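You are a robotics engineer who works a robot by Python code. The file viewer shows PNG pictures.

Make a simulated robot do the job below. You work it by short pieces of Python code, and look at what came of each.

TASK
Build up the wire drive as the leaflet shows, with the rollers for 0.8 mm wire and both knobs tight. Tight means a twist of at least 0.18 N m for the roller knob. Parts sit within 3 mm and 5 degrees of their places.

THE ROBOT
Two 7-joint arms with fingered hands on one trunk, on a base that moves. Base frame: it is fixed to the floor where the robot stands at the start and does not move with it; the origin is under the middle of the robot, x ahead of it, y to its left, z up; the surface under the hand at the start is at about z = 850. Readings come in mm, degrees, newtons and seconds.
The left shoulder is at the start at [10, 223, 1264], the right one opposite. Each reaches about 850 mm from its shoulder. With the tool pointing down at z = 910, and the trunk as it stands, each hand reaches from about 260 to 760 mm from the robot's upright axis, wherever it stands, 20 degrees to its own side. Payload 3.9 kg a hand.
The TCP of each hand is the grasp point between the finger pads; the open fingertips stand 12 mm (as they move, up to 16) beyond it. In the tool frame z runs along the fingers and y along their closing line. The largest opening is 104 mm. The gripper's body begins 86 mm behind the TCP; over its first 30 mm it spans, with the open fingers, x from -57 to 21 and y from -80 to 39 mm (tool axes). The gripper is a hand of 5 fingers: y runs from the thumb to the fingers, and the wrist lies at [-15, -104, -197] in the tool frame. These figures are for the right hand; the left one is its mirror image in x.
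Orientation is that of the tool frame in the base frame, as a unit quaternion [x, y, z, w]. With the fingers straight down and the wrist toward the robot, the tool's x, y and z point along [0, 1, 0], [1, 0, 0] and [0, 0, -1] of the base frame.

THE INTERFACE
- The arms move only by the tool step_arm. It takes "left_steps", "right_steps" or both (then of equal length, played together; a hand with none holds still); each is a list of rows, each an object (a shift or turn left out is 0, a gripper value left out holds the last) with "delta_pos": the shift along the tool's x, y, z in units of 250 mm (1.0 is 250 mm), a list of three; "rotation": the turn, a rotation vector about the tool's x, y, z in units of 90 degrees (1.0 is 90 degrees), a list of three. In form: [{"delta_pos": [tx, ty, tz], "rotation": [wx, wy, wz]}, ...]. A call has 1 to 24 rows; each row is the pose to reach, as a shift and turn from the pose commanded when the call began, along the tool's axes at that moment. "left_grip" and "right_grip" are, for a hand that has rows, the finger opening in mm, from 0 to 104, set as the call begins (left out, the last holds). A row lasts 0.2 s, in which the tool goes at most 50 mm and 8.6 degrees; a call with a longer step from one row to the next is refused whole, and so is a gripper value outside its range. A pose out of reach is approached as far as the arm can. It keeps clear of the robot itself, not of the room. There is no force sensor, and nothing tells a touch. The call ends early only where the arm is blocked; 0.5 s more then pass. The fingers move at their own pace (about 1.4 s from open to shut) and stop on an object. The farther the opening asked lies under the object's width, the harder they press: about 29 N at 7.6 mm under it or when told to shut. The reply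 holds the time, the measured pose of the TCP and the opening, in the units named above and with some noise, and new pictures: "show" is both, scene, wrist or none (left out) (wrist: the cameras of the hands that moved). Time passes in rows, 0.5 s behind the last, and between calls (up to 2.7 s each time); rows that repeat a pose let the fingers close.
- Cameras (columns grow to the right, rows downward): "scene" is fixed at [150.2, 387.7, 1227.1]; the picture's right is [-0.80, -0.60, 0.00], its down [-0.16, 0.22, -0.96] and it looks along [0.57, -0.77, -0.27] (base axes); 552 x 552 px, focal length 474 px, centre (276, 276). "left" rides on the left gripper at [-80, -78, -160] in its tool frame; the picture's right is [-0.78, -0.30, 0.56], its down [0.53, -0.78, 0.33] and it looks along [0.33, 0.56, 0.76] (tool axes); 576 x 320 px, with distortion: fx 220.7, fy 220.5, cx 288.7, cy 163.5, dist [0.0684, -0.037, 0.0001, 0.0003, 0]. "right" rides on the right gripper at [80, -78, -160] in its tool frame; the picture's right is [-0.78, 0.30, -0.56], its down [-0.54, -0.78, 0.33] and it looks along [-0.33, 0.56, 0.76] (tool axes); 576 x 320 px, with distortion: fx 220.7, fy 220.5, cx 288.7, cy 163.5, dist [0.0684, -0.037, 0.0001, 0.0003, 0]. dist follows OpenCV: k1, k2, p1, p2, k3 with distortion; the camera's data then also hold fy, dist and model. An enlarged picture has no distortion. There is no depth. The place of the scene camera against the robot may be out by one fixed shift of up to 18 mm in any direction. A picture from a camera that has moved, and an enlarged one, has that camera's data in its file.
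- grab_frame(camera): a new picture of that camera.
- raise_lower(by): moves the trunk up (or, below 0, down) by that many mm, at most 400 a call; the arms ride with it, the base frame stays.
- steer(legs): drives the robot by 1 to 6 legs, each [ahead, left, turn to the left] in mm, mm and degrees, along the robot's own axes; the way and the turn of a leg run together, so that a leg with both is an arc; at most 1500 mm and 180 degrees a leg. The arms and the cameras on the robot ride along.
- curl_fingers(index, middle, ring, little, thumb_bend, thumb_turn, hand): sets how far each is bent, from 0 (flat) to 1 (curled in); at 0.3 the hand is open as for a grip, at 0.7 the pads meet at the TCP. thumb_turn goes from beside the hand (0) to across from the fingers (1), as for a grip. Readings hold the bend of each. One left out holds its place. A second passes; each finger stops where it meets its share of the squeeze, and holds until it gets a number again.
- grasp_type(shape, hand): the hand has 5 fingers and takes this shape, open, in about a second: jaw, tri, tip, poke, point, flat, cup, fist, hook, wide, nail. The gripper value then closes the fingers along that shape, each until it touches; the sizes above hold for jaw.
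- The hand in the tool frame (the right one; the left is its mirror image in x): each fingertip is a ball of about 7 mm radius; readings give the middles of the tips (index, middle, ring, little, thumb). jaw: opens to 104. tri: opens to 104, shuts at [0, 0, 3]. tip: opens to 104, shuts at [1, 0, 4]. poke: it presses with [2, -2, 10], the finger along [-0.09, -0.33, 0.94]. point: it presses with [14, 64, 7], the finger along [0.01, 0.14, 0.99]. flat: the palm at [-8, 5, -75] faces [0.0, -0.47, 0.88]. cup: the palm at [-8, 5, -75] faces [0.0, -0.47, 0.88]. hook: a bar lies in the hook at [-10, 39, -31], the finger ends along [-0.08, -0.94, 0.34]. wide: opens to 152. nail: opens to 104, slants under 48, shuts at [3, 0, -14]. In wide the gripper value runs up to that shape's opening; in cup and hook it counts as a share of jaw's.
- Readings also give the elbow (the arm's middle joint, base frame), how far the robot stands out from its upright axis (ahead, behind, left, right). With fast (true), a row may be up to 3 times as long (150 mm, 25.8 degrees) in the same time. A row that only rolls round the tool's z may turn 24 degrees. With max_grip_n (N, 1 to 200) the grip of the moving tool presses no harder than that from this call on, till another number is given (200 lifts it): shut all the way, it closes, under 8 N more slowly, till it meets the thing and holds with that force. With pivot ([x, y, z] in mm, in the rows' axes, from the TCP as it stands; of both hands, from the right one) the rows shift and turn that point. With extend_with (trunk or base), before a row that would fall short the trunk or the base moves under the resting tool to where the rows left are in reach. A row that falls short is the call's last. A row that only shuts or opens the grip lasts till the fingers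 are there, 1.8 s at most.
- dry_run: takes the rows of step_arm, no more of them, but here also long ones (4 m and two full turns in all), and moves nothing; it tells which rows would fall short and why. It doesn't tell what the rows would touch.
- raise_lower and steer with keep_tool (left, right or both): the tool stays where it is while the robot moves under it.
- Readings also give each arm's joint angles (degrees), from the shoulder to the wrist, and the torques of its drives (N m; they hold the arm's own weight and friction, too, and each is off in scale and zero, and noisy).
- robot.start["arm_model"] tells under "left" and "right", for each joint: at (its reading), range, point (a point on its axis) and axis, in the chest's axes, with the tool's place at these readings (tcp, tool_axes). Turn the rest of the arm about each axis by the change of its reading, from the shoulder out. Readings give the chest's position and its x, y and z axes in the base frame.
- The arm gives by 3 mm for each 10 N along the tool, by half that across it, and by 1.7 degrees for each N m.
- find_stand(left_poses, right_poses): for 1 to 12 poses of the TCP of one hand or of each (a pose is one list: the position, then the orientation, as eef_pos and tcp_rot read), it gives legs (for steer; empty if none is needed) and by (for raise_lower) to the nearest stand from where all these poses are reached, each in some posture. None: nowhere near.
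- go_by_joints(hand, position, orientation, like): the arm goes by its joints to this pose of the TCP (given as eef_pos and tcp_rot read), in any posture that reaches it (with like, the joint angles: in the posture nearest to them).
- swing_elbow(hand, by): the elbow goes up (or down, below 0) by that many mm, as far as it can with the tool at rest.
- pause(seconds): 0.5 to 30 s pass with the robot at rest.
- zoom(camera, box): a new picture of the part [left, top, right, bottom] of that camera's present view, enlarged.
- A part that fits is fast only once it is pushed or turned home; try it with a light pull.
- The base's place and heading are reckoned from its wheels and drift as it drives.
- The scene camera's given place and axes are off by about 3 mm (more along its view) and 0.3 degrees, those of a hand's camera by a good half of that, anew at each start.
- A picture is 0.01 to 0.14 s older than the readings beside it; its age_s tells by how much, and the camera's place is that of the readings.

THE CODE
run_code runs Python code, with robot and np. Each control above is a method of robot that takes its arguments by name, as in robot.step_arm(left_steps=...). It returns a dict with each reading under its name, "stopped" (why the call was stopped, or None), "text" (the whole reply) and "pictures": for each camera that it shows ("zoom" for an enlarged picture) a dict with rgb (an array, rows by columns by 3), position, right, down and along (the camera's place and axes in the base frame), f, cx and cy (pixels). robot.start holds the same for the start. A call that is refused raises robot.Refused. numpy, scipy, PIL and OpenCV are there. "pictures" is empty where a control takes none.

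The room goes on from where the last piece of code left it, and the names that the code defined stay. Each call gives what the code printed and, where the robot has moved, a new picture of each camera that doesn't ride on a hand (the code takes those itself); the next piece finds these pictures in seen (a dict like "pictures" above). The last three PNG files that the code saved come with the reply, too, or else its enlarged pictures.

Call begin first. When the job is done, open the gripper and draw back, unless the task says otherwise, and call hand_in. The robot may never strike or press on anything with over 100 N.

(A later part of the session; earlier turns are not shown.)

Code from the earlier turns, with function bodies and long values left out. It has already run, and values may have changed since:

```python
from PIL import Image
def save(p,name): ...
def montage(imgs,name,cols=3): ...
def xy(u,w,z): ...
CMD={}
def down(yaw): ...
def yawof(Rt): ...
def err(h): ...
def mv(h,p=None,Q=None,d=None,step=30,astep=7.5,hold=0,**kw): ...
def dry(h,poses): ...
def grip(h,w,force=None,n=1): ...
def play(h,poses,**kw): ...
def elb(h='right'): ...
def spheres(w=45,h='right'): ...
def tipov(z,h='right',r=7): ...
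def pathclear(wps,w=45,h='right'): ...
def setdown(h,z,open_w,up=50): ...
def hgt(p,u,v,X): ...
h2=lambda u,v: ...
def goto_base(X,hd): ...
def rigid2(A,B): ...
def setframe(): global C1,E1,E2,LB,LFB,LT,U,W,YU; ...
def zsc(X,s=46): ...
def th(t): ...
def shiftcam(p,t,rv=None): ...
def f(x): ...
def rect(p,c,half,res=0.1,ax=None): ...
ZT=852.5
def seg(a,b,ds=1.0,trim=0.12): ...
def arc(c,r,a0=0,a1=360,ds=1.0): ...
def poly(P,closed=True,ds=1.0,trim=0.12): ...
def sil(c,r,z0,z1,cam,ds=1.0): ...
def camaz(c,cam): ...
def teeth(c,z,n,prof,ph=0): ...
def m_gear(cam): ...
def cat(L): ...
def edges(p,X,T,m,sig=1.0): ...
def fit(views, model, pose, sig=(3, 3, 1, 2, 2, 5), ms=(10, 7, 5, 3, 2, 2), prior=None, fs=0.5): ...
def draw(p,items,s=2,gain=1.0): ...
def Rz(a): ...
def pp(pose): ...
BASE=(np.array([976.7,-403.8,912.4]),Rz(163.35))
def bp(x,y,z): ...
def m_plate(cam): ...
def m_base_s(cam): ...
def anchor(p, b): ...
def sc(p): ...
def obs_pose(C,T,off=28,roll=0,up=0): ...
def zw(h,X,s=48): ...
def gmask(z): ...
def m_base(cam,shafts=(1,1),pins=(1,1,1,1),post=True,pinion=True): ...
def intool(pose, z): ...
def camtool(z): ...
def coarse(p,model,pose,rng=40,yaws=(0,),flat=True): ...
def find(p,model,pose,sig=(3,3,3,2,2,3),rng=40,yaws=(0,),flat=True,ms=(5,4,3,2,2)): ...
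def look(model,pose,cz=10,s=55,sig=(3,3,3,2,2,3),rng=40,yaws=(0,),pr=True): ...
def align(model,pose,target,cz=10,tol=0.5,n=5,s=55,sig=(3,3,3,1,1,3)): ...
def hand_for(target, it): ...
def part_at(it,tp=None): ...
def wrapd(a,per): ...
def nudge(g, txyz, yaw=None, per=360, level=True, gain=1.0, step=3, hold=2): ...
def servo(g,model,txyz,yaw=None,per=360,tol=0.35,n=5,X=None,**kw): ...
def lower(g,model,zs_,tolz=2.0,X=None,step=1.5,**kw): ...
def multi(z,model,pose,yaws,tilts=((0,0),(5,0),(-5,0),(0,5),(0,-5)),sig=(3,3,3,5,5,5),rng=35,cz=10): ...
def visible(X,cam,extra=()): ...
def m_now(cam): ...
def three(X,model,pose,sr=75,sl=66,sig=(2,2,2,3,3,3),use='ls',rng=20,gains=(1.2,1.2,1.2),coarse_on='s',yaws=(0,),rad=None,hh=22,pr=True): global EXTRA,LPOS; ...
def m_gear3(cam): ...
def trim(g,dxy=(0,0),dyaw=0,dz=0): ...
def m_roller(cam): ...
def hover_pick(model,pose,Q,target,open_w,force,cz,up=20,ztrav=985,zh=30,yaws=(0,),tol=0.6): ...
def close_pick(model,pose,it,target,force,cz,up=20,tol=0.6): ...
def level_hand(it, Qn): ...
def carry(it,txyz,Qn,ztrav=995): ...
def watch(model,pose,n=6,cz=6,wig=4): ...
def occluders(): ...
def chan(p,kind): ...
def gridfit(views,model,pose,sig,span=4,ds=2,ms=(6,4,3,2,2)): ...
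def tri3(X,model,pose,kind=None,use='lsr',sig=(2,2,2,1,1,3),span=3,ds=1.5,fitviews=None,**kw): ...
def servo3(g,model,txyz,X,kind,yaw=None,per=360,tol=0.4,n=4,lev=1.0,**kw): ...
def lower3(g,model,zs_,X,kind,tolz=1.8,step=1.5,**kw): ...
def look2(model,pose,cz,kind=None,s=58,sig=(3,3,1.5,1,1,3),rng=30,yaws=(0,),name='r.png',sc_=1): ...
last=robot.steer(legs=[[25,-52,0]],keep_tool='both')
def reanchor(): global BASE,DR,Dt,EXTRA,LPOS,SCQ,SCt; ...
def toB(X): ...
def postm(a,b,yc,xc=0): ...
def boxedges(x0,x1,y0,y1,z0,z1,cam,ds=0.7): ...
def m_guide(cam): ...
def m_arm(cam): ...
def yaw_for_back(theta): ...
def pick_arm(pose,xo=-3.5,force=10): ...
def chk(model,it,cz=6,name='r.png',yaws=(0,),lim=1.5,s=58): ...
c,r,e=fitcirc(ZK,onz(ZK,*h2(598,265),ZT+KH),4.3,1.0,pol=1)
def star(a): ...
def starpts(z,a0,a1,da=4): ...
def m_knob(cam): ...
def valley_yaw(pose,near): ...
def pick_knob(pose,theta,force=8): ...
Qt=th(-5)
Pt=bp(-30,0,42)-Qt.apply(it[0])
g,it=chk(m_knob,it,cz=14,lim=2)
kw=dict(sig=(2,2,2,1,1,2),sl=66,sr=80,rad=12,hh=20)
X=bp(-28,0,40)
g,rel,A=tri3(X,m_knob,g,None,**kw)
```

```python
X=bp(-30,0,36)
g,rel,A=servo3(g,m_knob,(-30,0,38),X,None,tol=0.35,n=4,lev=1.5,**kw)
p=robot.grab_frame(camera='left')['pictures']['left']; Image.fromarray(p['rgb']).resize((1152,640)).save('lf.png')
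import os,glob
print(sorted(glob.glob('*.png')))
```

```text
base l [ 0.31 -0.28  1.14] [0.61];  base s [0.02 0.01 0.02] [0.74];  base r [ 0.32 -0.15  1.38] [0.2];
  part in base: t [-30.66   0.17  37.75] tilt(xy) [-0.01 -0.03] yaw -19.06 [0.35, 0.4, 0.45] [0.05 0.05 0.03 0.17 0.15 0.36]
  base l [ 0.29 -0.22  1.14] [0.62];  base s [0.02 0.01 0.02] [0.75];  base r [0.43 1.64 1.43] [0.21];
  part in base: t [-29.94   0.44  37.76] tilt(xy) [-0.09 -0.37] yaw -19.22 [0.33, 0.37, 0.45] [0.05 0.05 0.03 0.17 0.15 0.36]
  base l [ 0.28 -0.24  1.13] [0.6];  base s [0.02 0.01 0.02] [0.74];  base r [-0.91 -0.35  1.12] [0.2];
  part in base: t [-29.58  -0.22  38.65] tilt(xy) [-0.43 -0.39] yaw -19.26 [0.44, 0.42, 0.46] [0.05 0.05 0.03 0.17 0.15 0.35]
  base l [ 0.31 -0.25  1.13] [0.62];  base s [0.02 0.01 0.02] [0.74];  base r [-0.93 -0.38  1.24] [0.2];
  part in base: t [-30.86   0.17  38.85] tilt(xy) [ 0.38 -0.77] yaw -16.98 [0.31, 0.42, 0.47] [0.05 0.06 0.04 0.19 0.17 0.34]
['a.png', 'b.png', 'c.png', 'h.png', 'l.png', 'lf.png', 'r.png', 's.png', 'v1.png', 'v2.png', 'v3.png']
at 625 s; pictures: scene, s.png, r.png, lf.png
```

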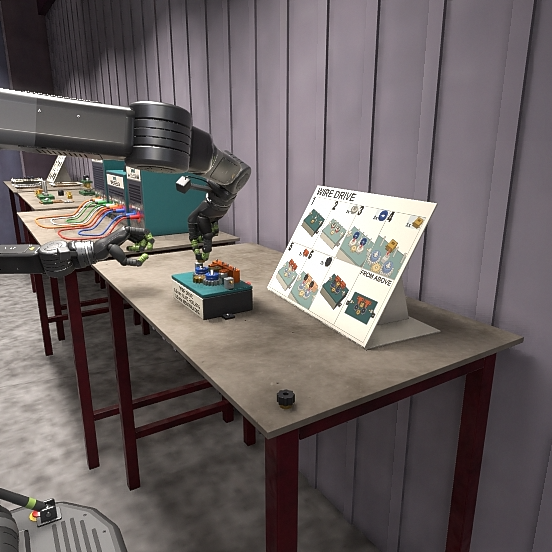

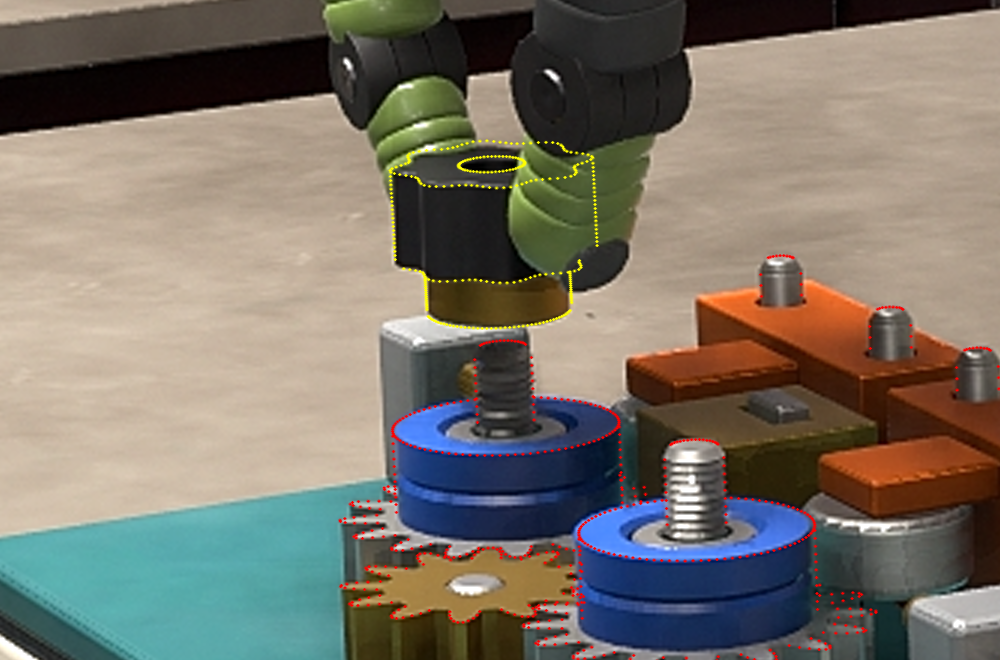

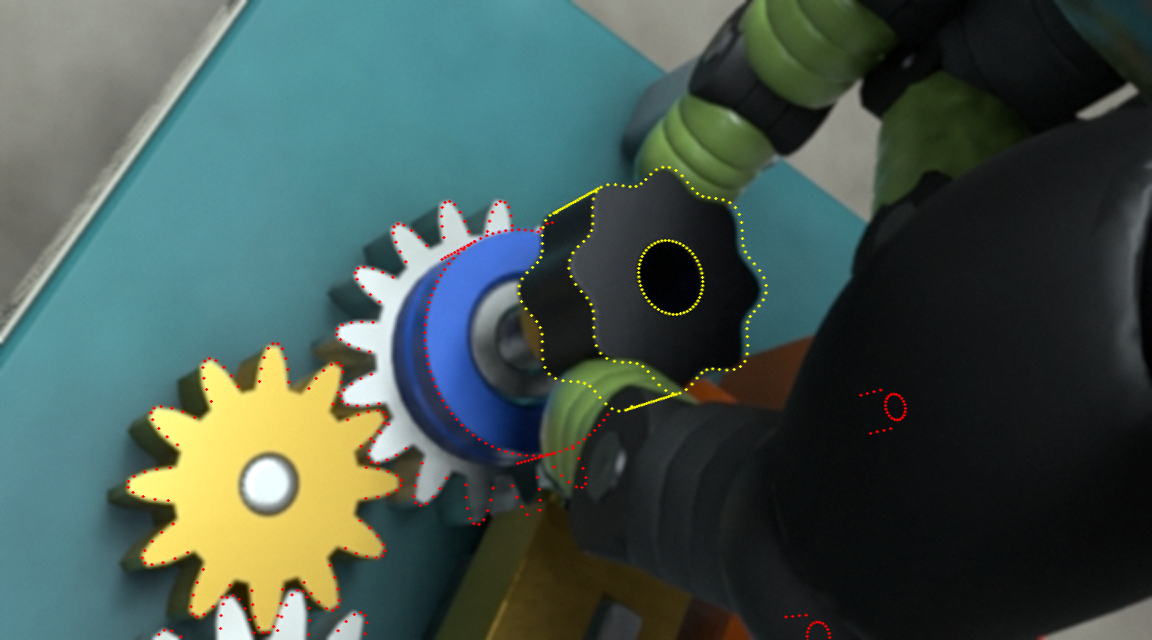

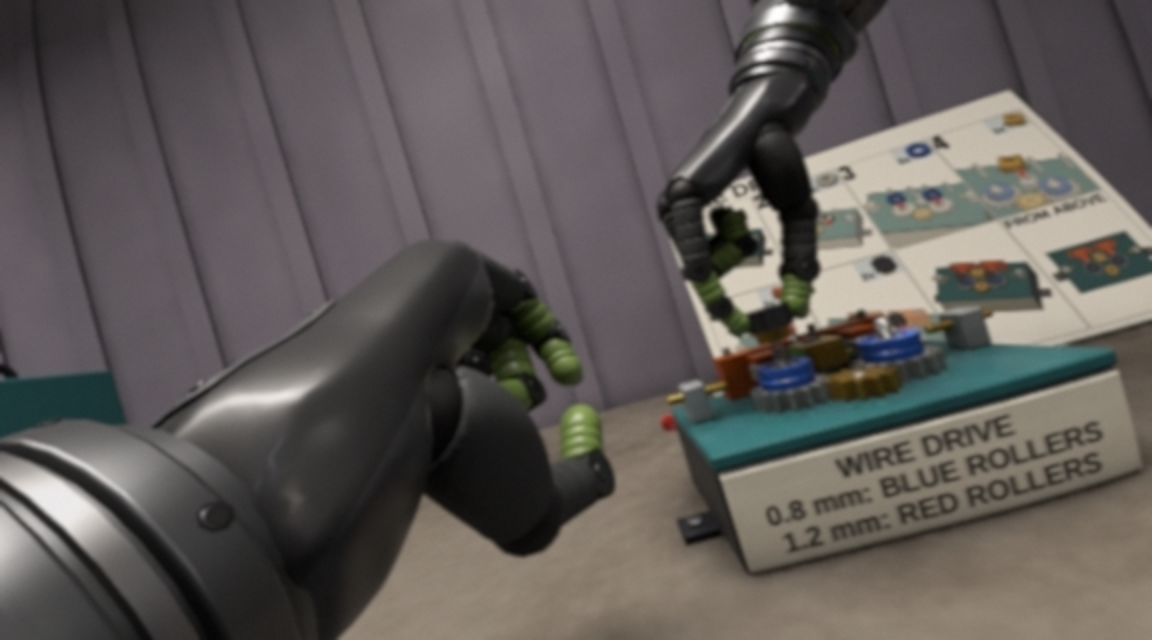

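```python
def roll(dth,axis_xy=None,dz=0,dxy=(0,0,0),astep=12,hold=2,**k):
    # clockwise (from above) by dth about a vertical axis
    P,Q=CMD['right']; C=P.copy()
    if axis_xy is not None: C[:2]=axis_xy
    n=max(1,int(np.ceil(abs(dth)/astep))); ps=[]
    for i in range(1,n+1):
        Rl=Rz(-dth*i/n); ps.append((C+Rl.apply(P-C)+np.array([0,0,dz*i/n])+np.asarray(dxy)*i/n,Rl*Q))
    return play('right',ps+[ps[-1]]*hold,quiet=True,**k)
def theta(): return wrapd(YU-yawof(CMD['right'][1])-90,360)+90
g=trim(g,(0.4,0),0,1.5)
X=bp(-30,0,36)
REH=[]
print(theta(),CMD['right'][1].apply([0,0,1]))
for k in range(5):
    if k: roll(33.75,astep=8); g=(g[0],Rz(-33.75)*g[1])
    g,rel,A=tri3(X,m_knob,g,None,pr=False,**kw)
    REH.append((theta(),CMD['right'][0].copy(),rel[0].copy(),g[1].apply([0,0,1])))
    print(round(theta(),1),'cmd',toB(CMD['right'][0]),'err',err('right'),last['right_joint angles'],last['right_joint torques'])
    Image.open('l.png').save(f'v{k}l.png'); Image.open('s.png').save(f'v{k}s.png')
montage([np.array(Image.open(f'v{k}l.png').resize((576,320))) for k in range(5)],'a.png',2)
montage([np.array(Image.open(f'v{k}s.png').resize((500,330))) for k in range(5)],'b.png',3)
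```

```text
-4.997992414286031 [ 0.01  0.03 -1.  ]

  part in base: t [-29.22   0.13  40.01] tilt(xy) [-2.11  0.04] yaw -17.13 [0.47, 0.42, 0.49] [0.05 0.05 0.03 0.17 0.15 0.38]
-5.0 cmd [-30.62   2.26  56.32] err (array([-0.05, -0.98, -0.22]), array([-0.21,  0.19,  0.05])) [83.6, 21.2, -98.5, 68.3, 122.3, -57.5, -61.9] [18.69, 0.58, 5.2, -0.15, 0.56, 0.18, 0.19]

  part in base: t [-28.9   -0.62  39.65] tilt(xy) [-1.61  0.74] yaw -52.53 [0.44, 0.26, 0.45] [0.04 0.05 0.03 0.17 0.15 0.35]
28.8 cmd [-30.62   2.26  56.32] err (array([-1.85,  1.32, -0.32]), array([0.11, 0.39, 0.14])) [95.4, 25.2, -117.3, 87.0, 104.5, -28.9, -8.9] [18.16, 0.93, 5.2, -1.01, 0.06, 0.7, 0.22]

  part in base: t [-31.07  -0.68  39.85] tilt(xy) [0.17 2.23] yaw -85.75 [0.4, 0.49, 0.55] [0.04 0.05 0.02 0.17 0.13 0.33]
62.5 cmd [-30.62   2.26  56.32] err (array([ 0.05,  0.42, -0.82]), array([0.14, 0.1 , 0.15])) [97.4, 23.6, -118.6, 97.9, 56.7, -39.8, 66.9] [17.12, -0.29, 5.39, -1.27, -0.27, 0.13, 0.14]

  part in base: t [-32.23  -0.02  40.04] tilt(xy) [1.3  1.29] yaw -122.67 [0.43, 0.61, 0.55] [0.04 0.05 0.02 0.16 0.13 0.34]
96.3 cmd [-30.62   2.26  56.32] err (array([ 0.15,  0.32, -0.52]), array([-0.05,  0.04,  0.38])) [94.2, 17.2, -113.9, 98.6, 50.2, -67.0, 101.7] [17.05, 0.04, 5.03, -1.29, -0.52, -0.18, 0.13]

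  part in base: t [-32.28   2.19  40.63] tilt(xy) [ 2.51 -0.78] yaw -154.92 [0.42, 0.56, 0.47] [0.05 0.06 0.03 0.17 0.17 0.34]
130.0 cmd [-30.62   2.26  56.32] err (array([-0.15,  0.02, -0.32]), array([-0.1 ,  0.21, -0.  ])) [91.8, 7.0, -111.0, 88.4, 59.4, -88.3, 126.2] [17.39, 0.12, 4.55, -0.7, -0.57, -0.5, 0.13]
at 632 s; pictures: scene, v4s.png, a.png, b.png
```

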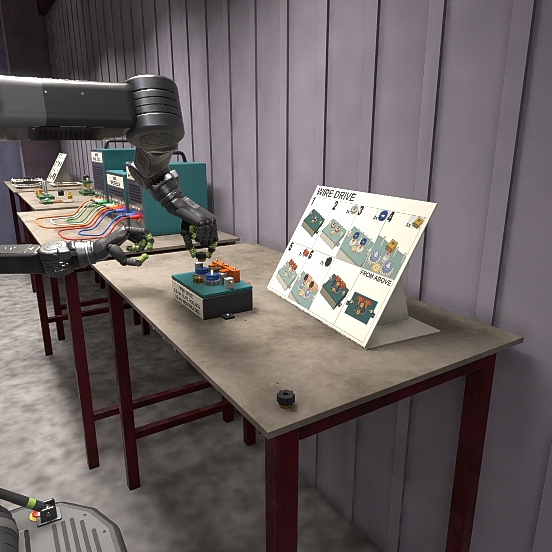

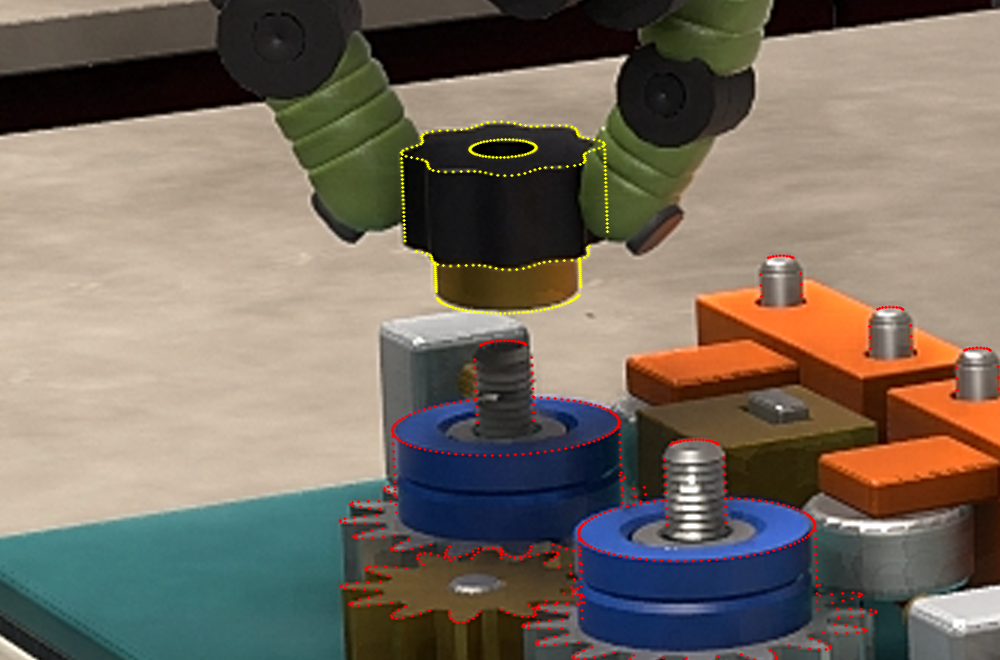

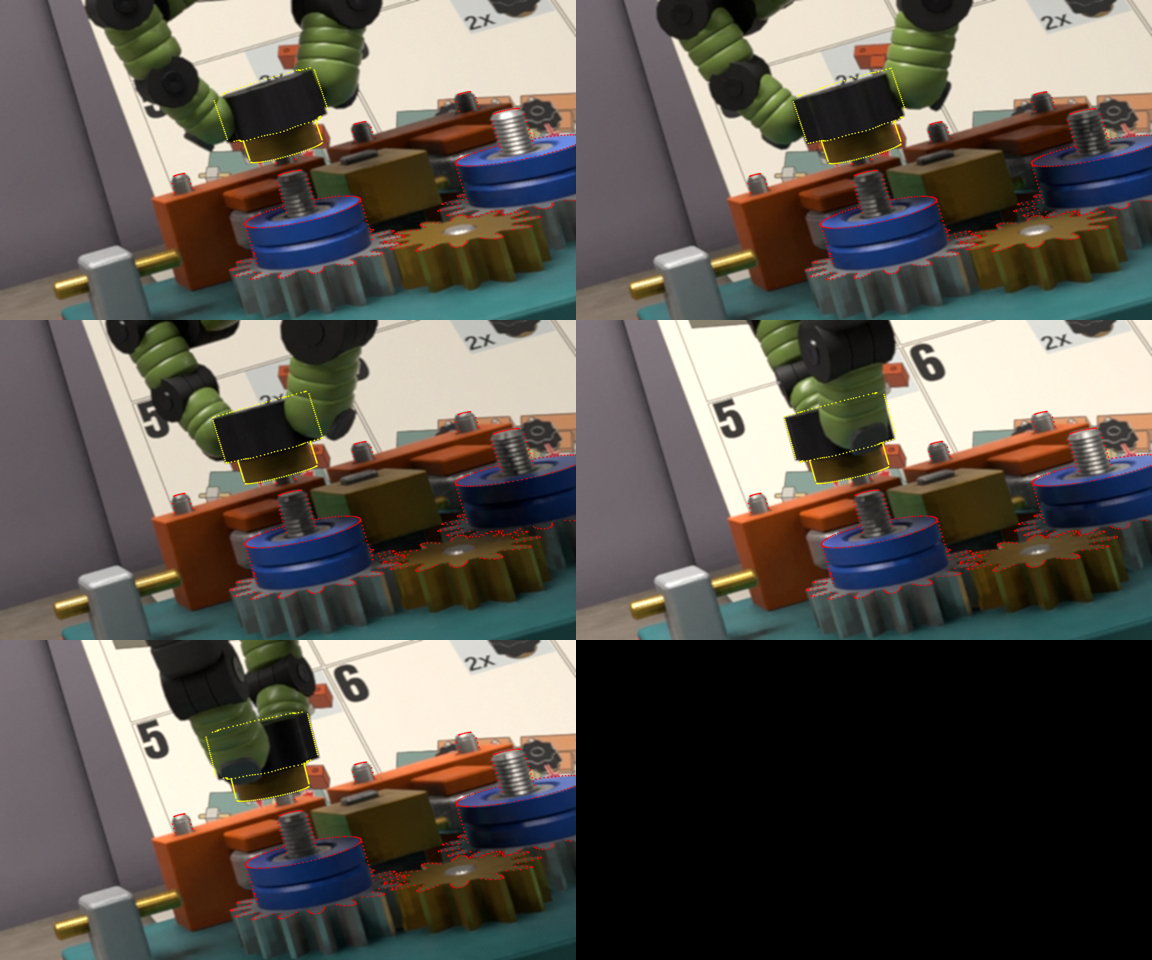

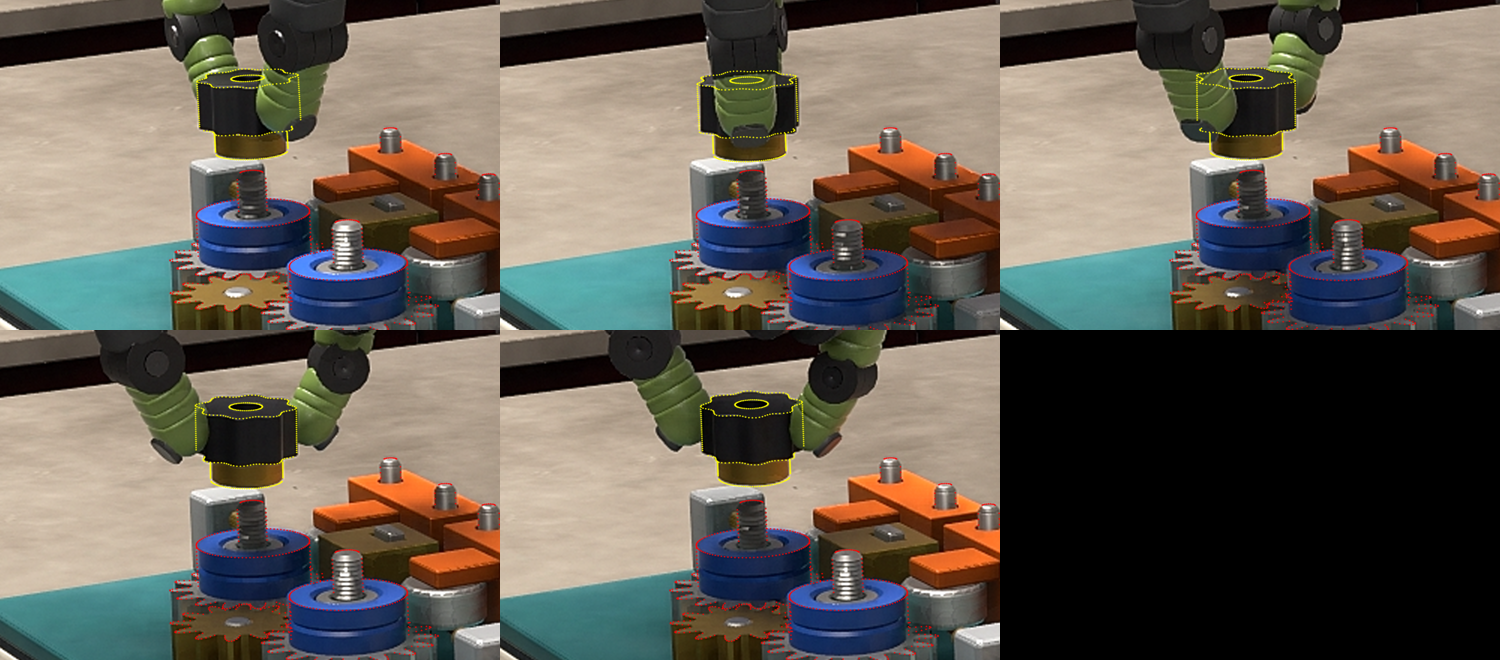

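```python
P=CMD['right'][0]+BASE[1].apply([1,-1,0]); mv('right',P,th(130),step=2,astep=2,hold=2,quiet=True)
REH=[]
for k in range(9):
    if k:
        d=-33.75 if k<5 else 33.75
        roll(d,astep=8); g=(g[0],Rz(-d)*g[1])
    g,rel,A=tri3(X,m_knob,g,None,pr=False,**kw)
    REH.append((theta(),toB(CMD['right'][0]),rel[0].copy(),g[1].apply([0,0,1])))
    print(round(theta(),1),'knob-cmd',rel[0]-toB(CMD['right'][0]),'err',err('right')[0],last['right_joint angles'],last['right_joint torques'])
    if k<5: Image.open('l.png').save(f'v{k}l.png'); Image.open('s.png').save(f'v{k}s.png')
montage([np.array(Image.open(f'v{k}l.png').resize((576,320))) for k in range(5)],'a.png',2)
montage([np.array(Image.open(f'v{k}s.png').resize((500,330))) for k in range(5)],'b.png',3)
```

```text
part in base: t [-30.54   0.64  40.19] tilt(xy) [0.66 0.36] yaw -151.80 [0.45, 0.54, 0.5] [0.05 0.05 0.02 0.17 0.16 0.35]
130.0 knob-cmd [ -0.92  -0.63 -16.13] err [ 0.52  0.57 -0.92] [91.8, 6.2, -110.8, 86.7, 60.9, -89.2, 123.9] [17.52, 0.13, 4.76, -1.3, -0.45, -0.7, 0.14]

  part in base: t [-28.77   0.42  40.11] tilt(xy) [-1.54  0.32] yaw -120.02 [0.47, 0.56, 0.52] [0.04 0.05 0.02 0.16 0.14 0.32]
96.2 knob-cmd [  0.84  -0.84 -16.21] err [-0.78 -0.13 -0.92] [94.1, 15.9, -114.0, 97.7, 50.8, -69.0, 100.5] [17.43, 1.04, 4.99, -0.59, -0.61, -0.32, 0.23]

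  part in base: t [-28.77  -1.11  40.23] tilt(xy) [-1.83  0.33] yaw -86.95 [0.43, 0.55, 0.58] [0.04 0.05 0.03 0.17 0.13 0.34]
62.5 knob-cmd [  0.84  -2.37 -16.09] err [0.82 0.17 0.38] [96.9, 23.5, -117.6, 98.6, 55.0, -42.6, 66.7] [16.9, -0.09, 5.47, -1.19, -0.33, 0.22, 0.14]

  part in base: t [-28.13  -0.86  39.55] tilt(xy) [-1.65 -0.06] yaw -53.39 [0.35, 0.48, 0.53] [0.04 0.05 0.03 0.16 0.14 0.37]
28.8 knob-cmd [  1.49  -2.12 -16.78] err [ 0.52 -0.13 -0.12] [96.2, 25.4, -117.8, 88.8, 99.8, -28.0, -4.8] [17.35, 0.65, 5.55, -1.2, 0.02, 0.58, 0.21]

  part in base: t [-28.45  -1.02  39.66] tilt(xy) [-1.07 -2.14] yaw -19.16 [0.42, 0.41, 0.46] [0.05 0.05 0.03 0.17 0.15 0.37]
-5.0 knob-cmd [  1.16  -2.28 -16.66] err [ 1.02  1.47 -0.42] [84.1, 22.4, -99.0, 71.0, 121.1, -55.5, -61.3] [18.97, 0.92, 5.2, -0.29, 0.48, 0.28, 0.24]

  part in base: t [-29.02  -0.8   39.57] tilt(xy) [-2.   -1.04] yaw -53.78 [0.28, 0.42, 0.5] [0.04 0.06 0.03 0.19 0.15 0.37]
28.8 knob-cmd [  0.6   -2.06 -16.75] err [ 1.02  1.07 -0.12] [97.0, 24.9, -119.2, 88.9, 100.3, -27.1, -4.5] [17.73, -0.13, 5.2, -1.39, 0.04, 0.56, 0.15]

  part in base: t [-28.6   -1.01  39.82] tilt(xy) [-2.12  0.6 ] yaw -86.27 [0.4, 0.49, 0.59] [0.04 0.05 0.03 0.17 0.13 0.32]
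62.5 knob-cmd [  1.01  -2.28 -16.5 ] err [ 0.52  1.37 -0.02] [95.9, 23.9, -116.3, 98.6, 54.9, -43.6, 66.1] [16.88, -0.06, 5.33, -1.0, -0.34, 0.17, 0.13]

  part in base: t [-29.58  -1.16  39.77] tilt(xy) [-1.05  1.2 ] yaw -119.80 [0.44, 0.56, 0.57] [0.04 0.05 0.02 0.16 0.13 0.32]
96.2 knob-cmd [  0.04  -2.42 -16.55] err [ 1.02  1.47 -0.02] [93.8, 16.4, -113.0, 98.1, 50.8, -69.6, 100.4] [16.68, 0.12, 4.96, -1.18, -0.56, -0.34, 0.14]

  part in base: t [-30.26   0.83  39.61] tilt(xy) [0.95 1.31] yaw -153.12 [0.47, 0.58, 0.44] [0.05 0.06 0.02 0.17 0.16 0.35]
130.0 knob-cmd [ -0.64  -0.44 -16.72] err [-0.28 -1.03 -0.12] [89.8, 6.9, -108.4, 86.6, 58.8, -90.9, 122.9] [17.23, 0.09, 4.5, -0.73, -0.59, -0.51, 0.16]
at 646 s; pictures: scene, r.png, a.png, b.png
```

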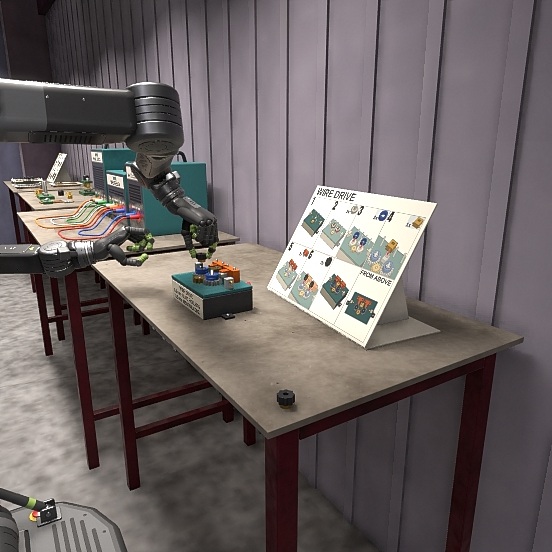

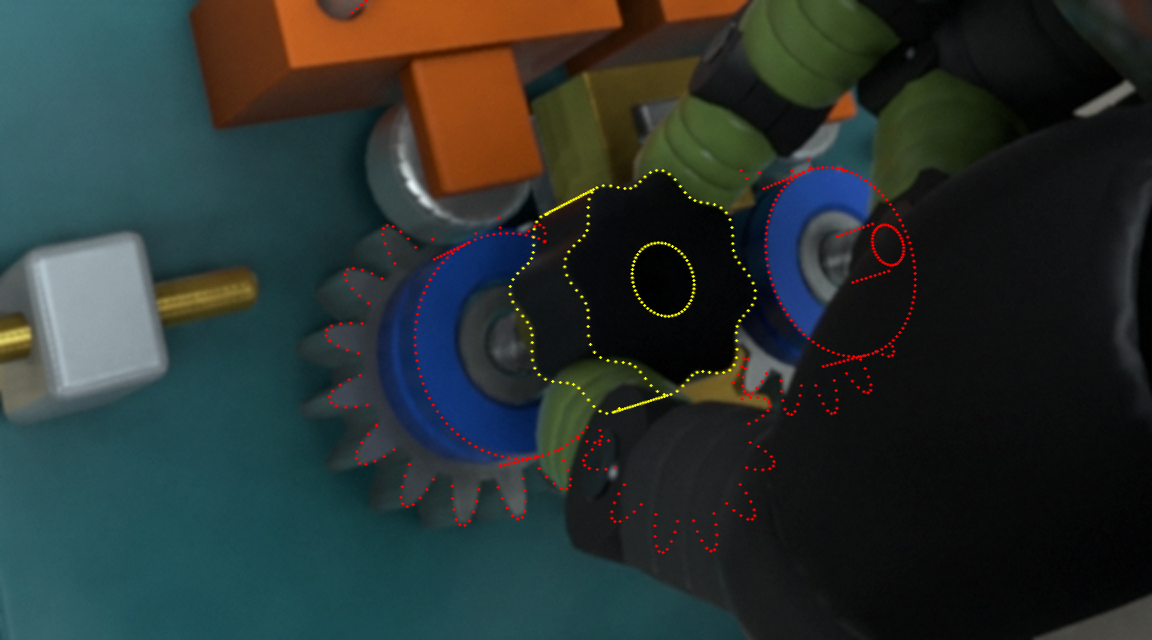

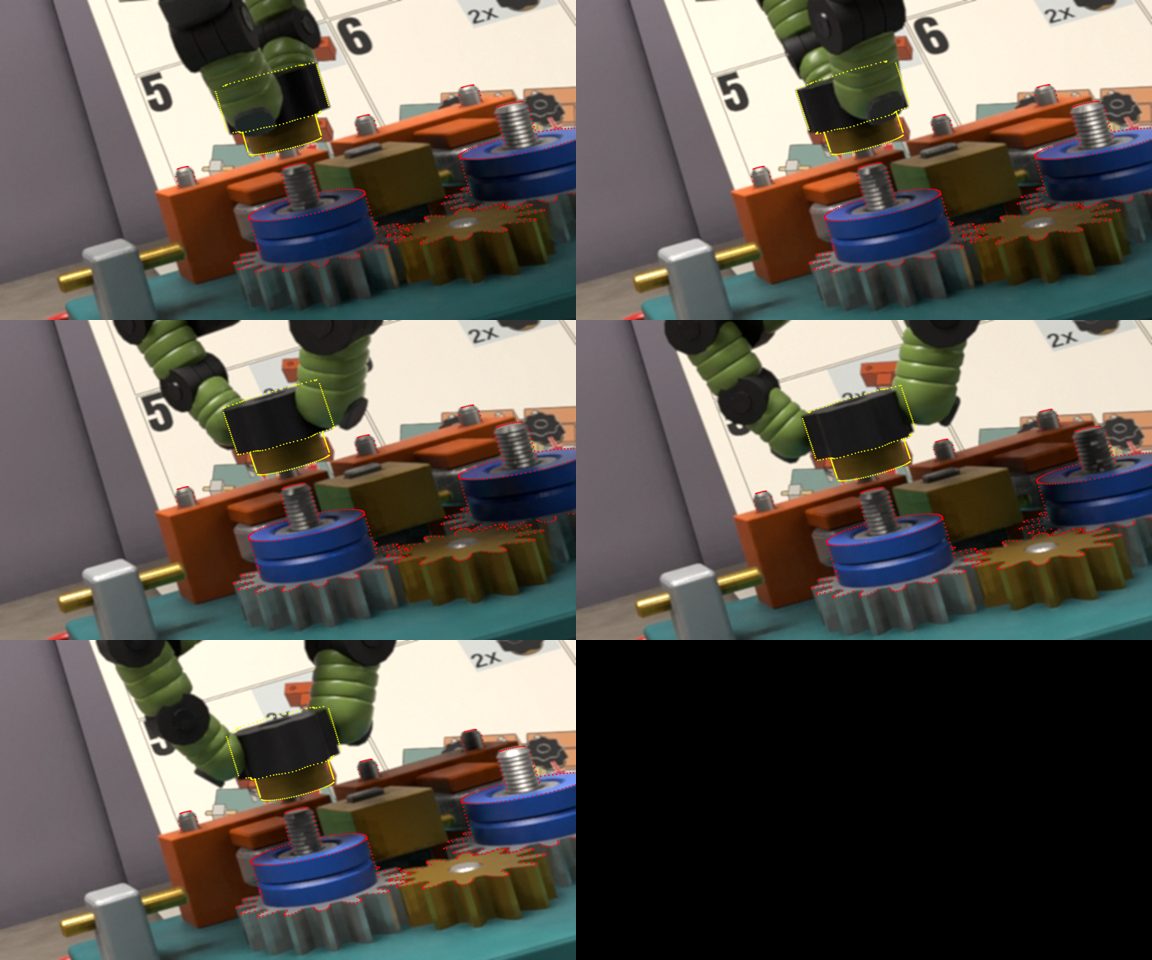

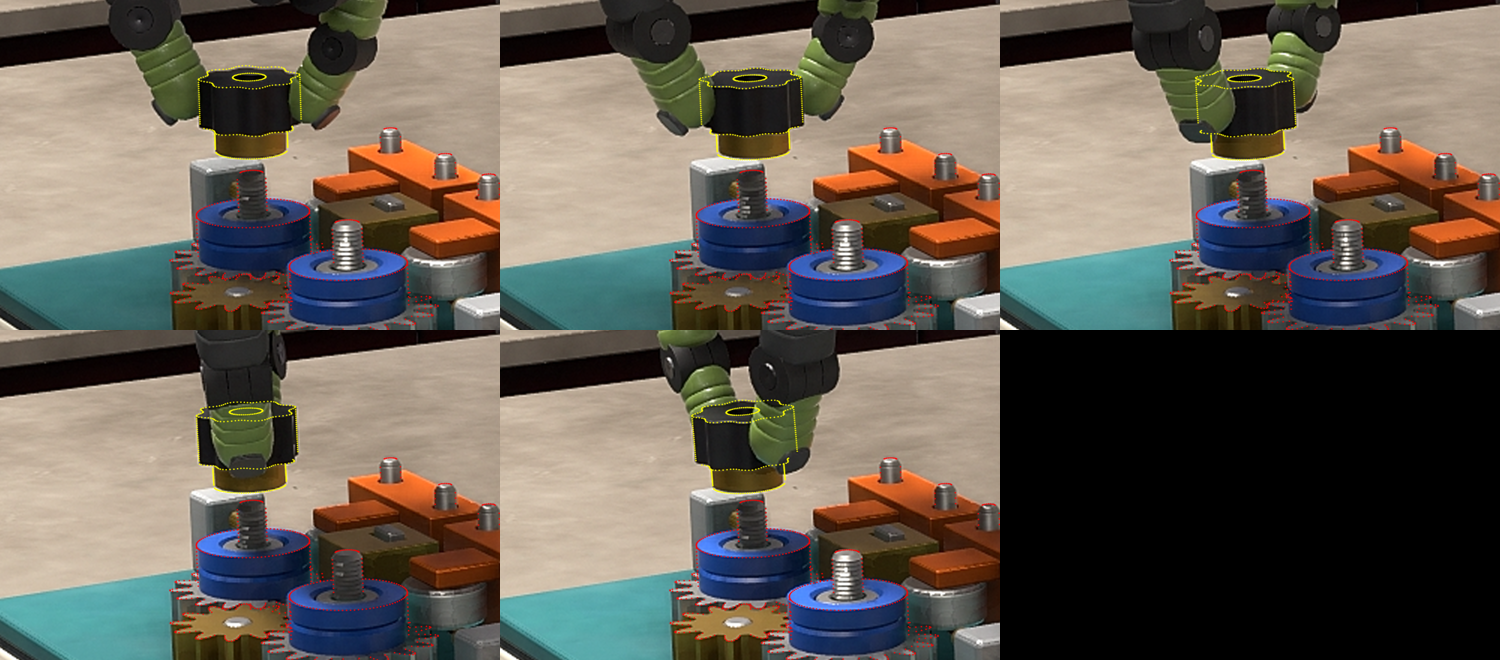

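```python
OT=np.array([-30,-5,29,62,96,130,165]); OX=np.array([1.2,1.2,1.05,0.9,0.4,-0.75,-1.2]); OY=np.array([-2.3,-2.3,-2.1,-2.2,-1.6,-0.5,0.5])
def off(t): return np.array([np.interp(t,OT,OX),np.interp(t,OT,OY),0])
SX=-30
def hp(t,z,dxy=(0,0)): return (bp(*(np.array([SX+dxy[0],dxy[1],z])-off(t))),th(t))
def goθ(t1,z1,astep=12,hold=2,zstep=3,dxy=(0,0),**k):
    t0=theta(); z0=toB(CMD['right'][0])[2]; n=max(1,int(np.ceil(abs(t1-t0)/astep)),int(np.ceil(abs(z1-z0)/zstep)))
    ps=[hp(t0+(t1-t0)*i/n,z0+(z1-z0)*i/n,dxy) for i in range(1,n+1)]
    return play('right',ps+[ps[-1]]*hold,quiet=True,**k)
goθ(-5,53,astep=10); g=(bp(-30,0,36.5),Rz(135)*g[1]); X=bp(-30,0,34)
g,rel,A=tri3(X,m_knob,g,None,pr=False,**kw)
print(last['right_joint torques'])
```

```text
part in base: t [-29.78   0.22  35.81] tilt(xy) [-1.96 -2.1 ] yaw -19.82 [0.38, 0.1, 0.53] [0.05 0.06 0.04 0.19 0.17 0.35]
[18.87, 0.03, 5.59, -0.45, 0.59, 0.11, 0.16]
at 649 s; pictures: scene, l.png, s.png, r.png
```

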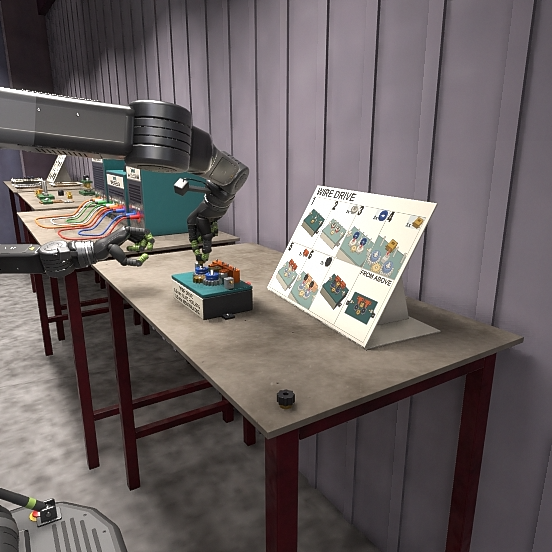

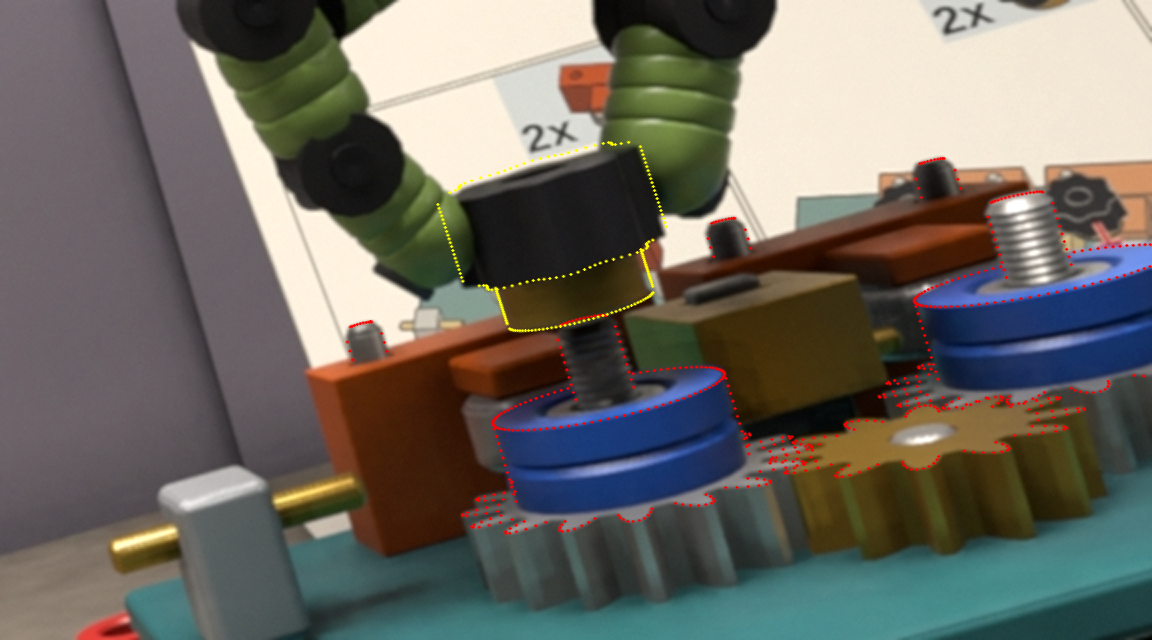

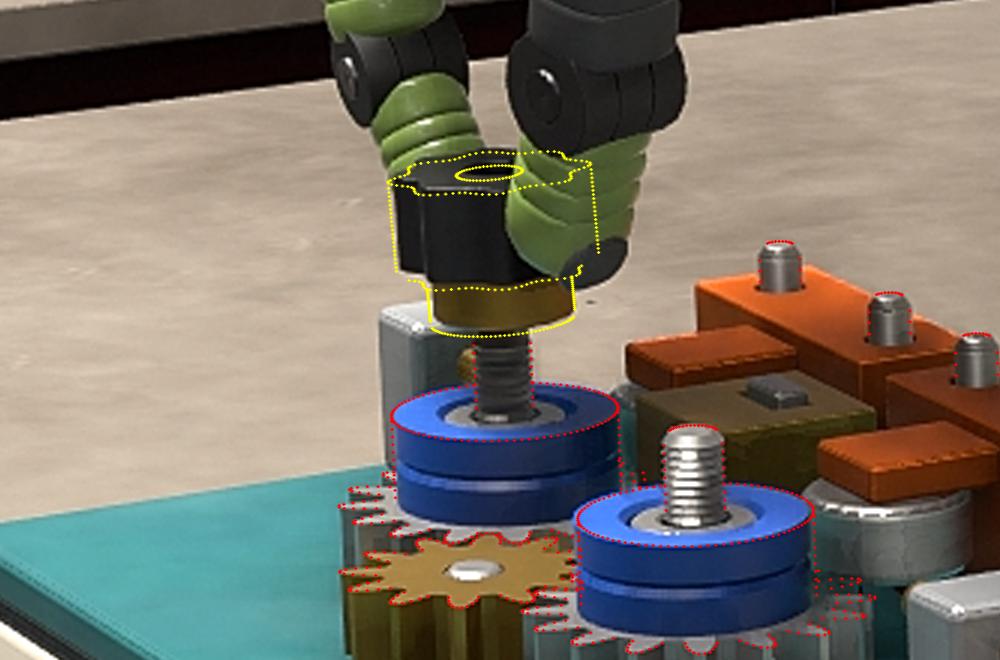

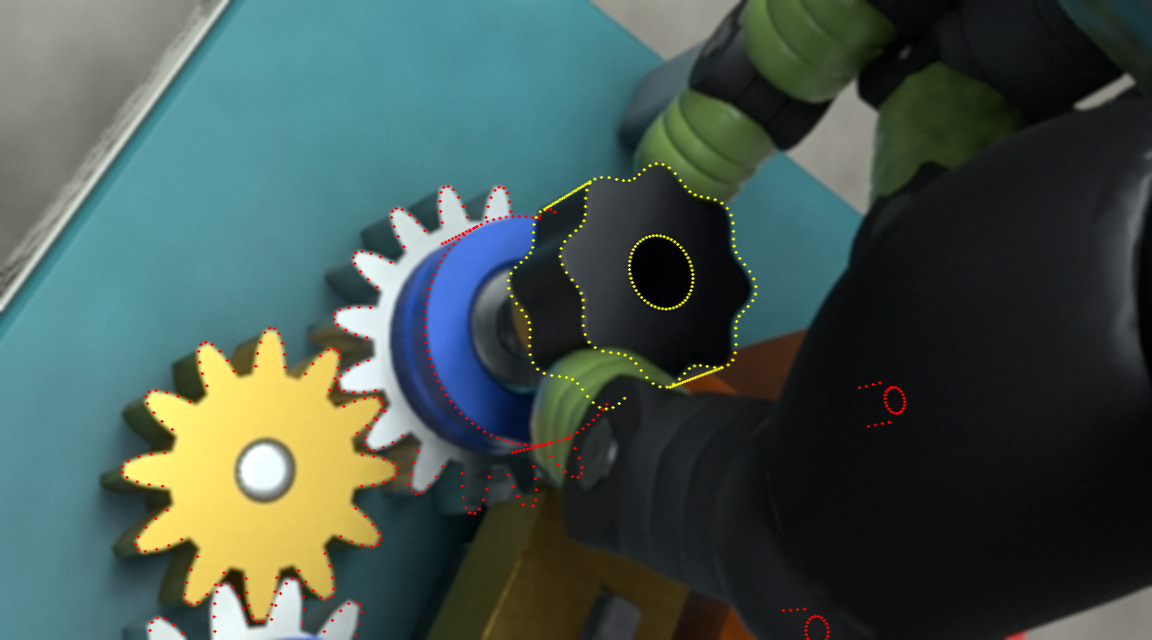

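```python
def kmeas(z0,yaw=None,use='lsr',span=1.5,**k):
    global g,rel,A
    pose=(bp(SX,0,z0),g[1] if yaw is None else BASE[1]*Rz(yaw))
    g,rel,A=tri3(bp(SX,0,z0+2),m_knob,pose,None,pr=False,use=use,span=span,**{**kw,**k})
    return rel
for zh in (51,49.5,48,46.5):
    goθ(-5,zh,zstep=1)
    kmeas(zh-16.5)
    print(zh,'err',err('right')[0],'w',last['right_width'],last['right_joint torques'])
    if rel[0][2]-(zh-16.5)>1.3: break
```

```text
part in base: t [-28.69   0.25  33.87] tilt(xy) [-1.85 -1.85] yaw -19.61 [0.4, 0.43, 0.52] [0.04 0.05 0.03 0.17 0.14 0.33]
51 err [ 0.1   0.42 -0.4 ] w 21.4 [18.49, 0.53, 5.26, -0.07, 0.51, 0.19, 0.19]

  part in base: t [-29.9    0.64  31.73] tilt(xy) [-0.72 -1.19] yaw -19.43 [0.3, 0.41, 0.49] [0.05 0.05 0.04 0.18 0.16 0.34]
49.5 err [ 0.7   0.22 -1.1 ] w 21.4 [18.52, 0.21, 5.17, -0.16, 0.53, 0.25, 0.16]

  part in base: t [-29.98   0.16  30.7 ] tilt(xy) [-0.51 -1.9 ] yaw -19.33 [0.34, 0.42, 0.5] [0.05 0.05 0.03 0.17 0.16 0.33]
48 err [ 0.    1.02 -0.7 ] w 21.4 [18.42, 0.91, 5.23, -0.23, 0.56, 0.17, 0.19]

  part in base: t [-29.55   0.11  29.51] tilt(xy) [-1.53  0.76] yaw -16.65 [0.27, 0.31, 0.49] [0.05 0.05 0.03 0.17 0.17 0.35]
46.5 err [ 0.2  -0.38  0.1 ] w 21.9 [18.83, 0.26, 5.36, -0.22, 0.44, 0.36, 0.17]
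at 653 s; pictures: scene, l.png, s.png, r.png
```

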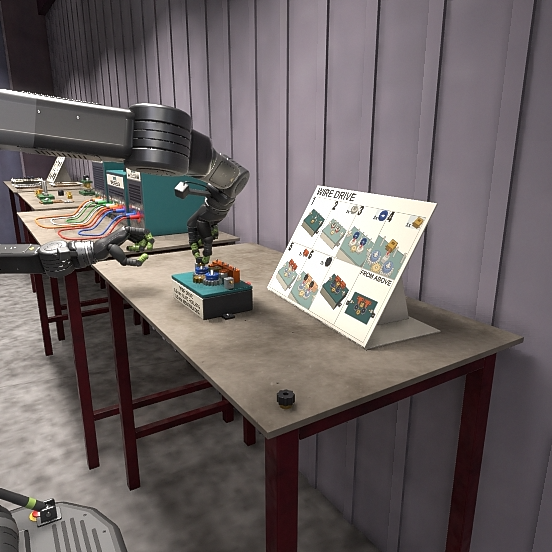

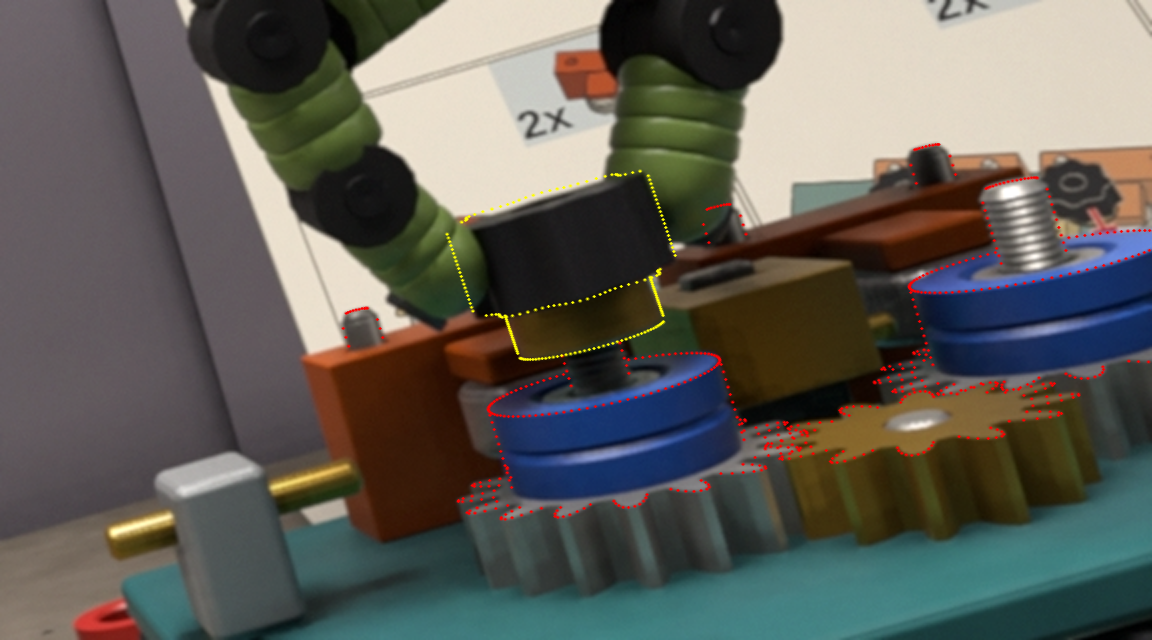

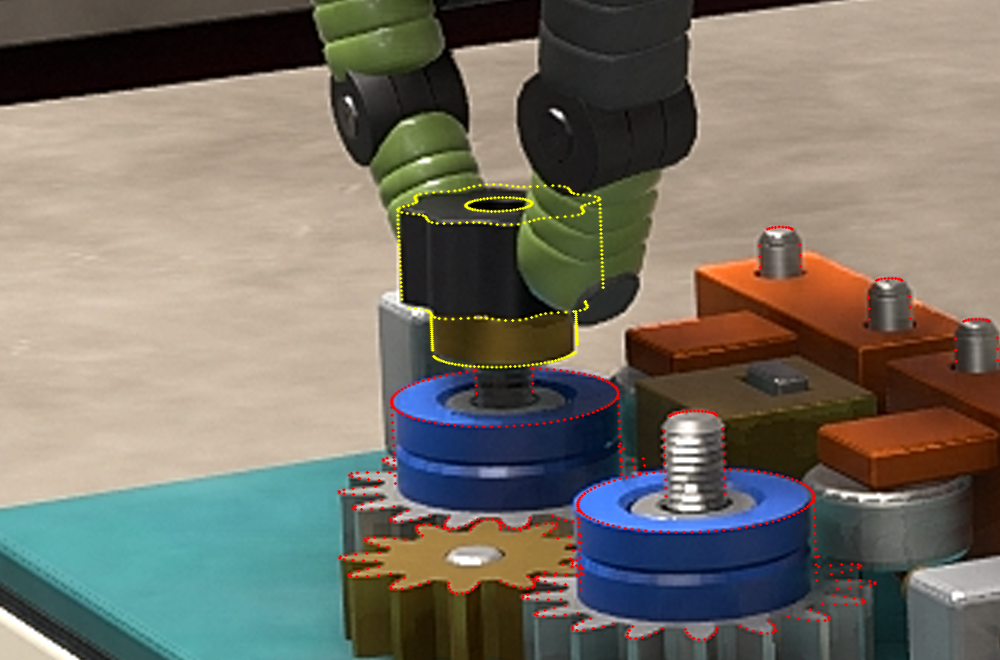

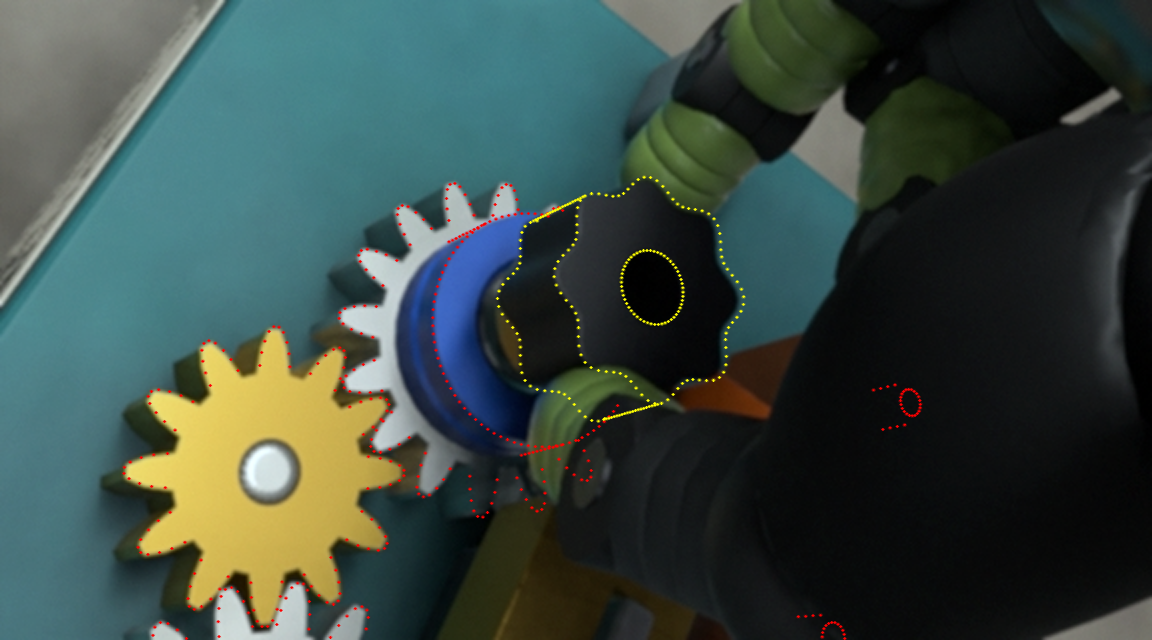

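```python
for zh in (45.3,44.1):
    goθ(-5,zh,zstep=1)
    kmeas(zh-16)
    print(zh,'err',err('right')[0],'w',last['right_width'],last['right_fingertips'][0],last['right_fingertips'][4],last['right_joint torques'])
    if rel[0][2]-(zh-16.9)>1.5: break
```

```text
part in base: t [-29.8   -0.31  27.43] tilt(xy) [-0.3  -0.51] yaw -15.10 [0.29, 0.41, 0.46] [0.06 0.06 0.03 0.18 0.17 0.41]
45.3 err [ 0.1   0.12 -1.6 ] w 20.6 [1.2, 15.8, 4.1] [0.5, -17.8, 2.9] [19.27, 1.28, 5.65, -0.71, 0.42, 0.39, 0.13]

  part in base: t [-29.64  -0.04  27.62] tilt(xy) [-0.04 -1.4 ] yaw -16.50 [0.27, 0.4, 0.47] [0.06 0.06 0.04 0.18 0.18 0.36]
44.1 err [-0.1  -0.18 -0.8 ] w 21.0 [0.6, 16.9, 3.7] [0.5, -17.8, 2.9] [18.25, 1.63, 4.82, -0.62, 0.24, 0.2, 0.16]
at 655 s; pictures: scene, l.png, s.png, r.png
```

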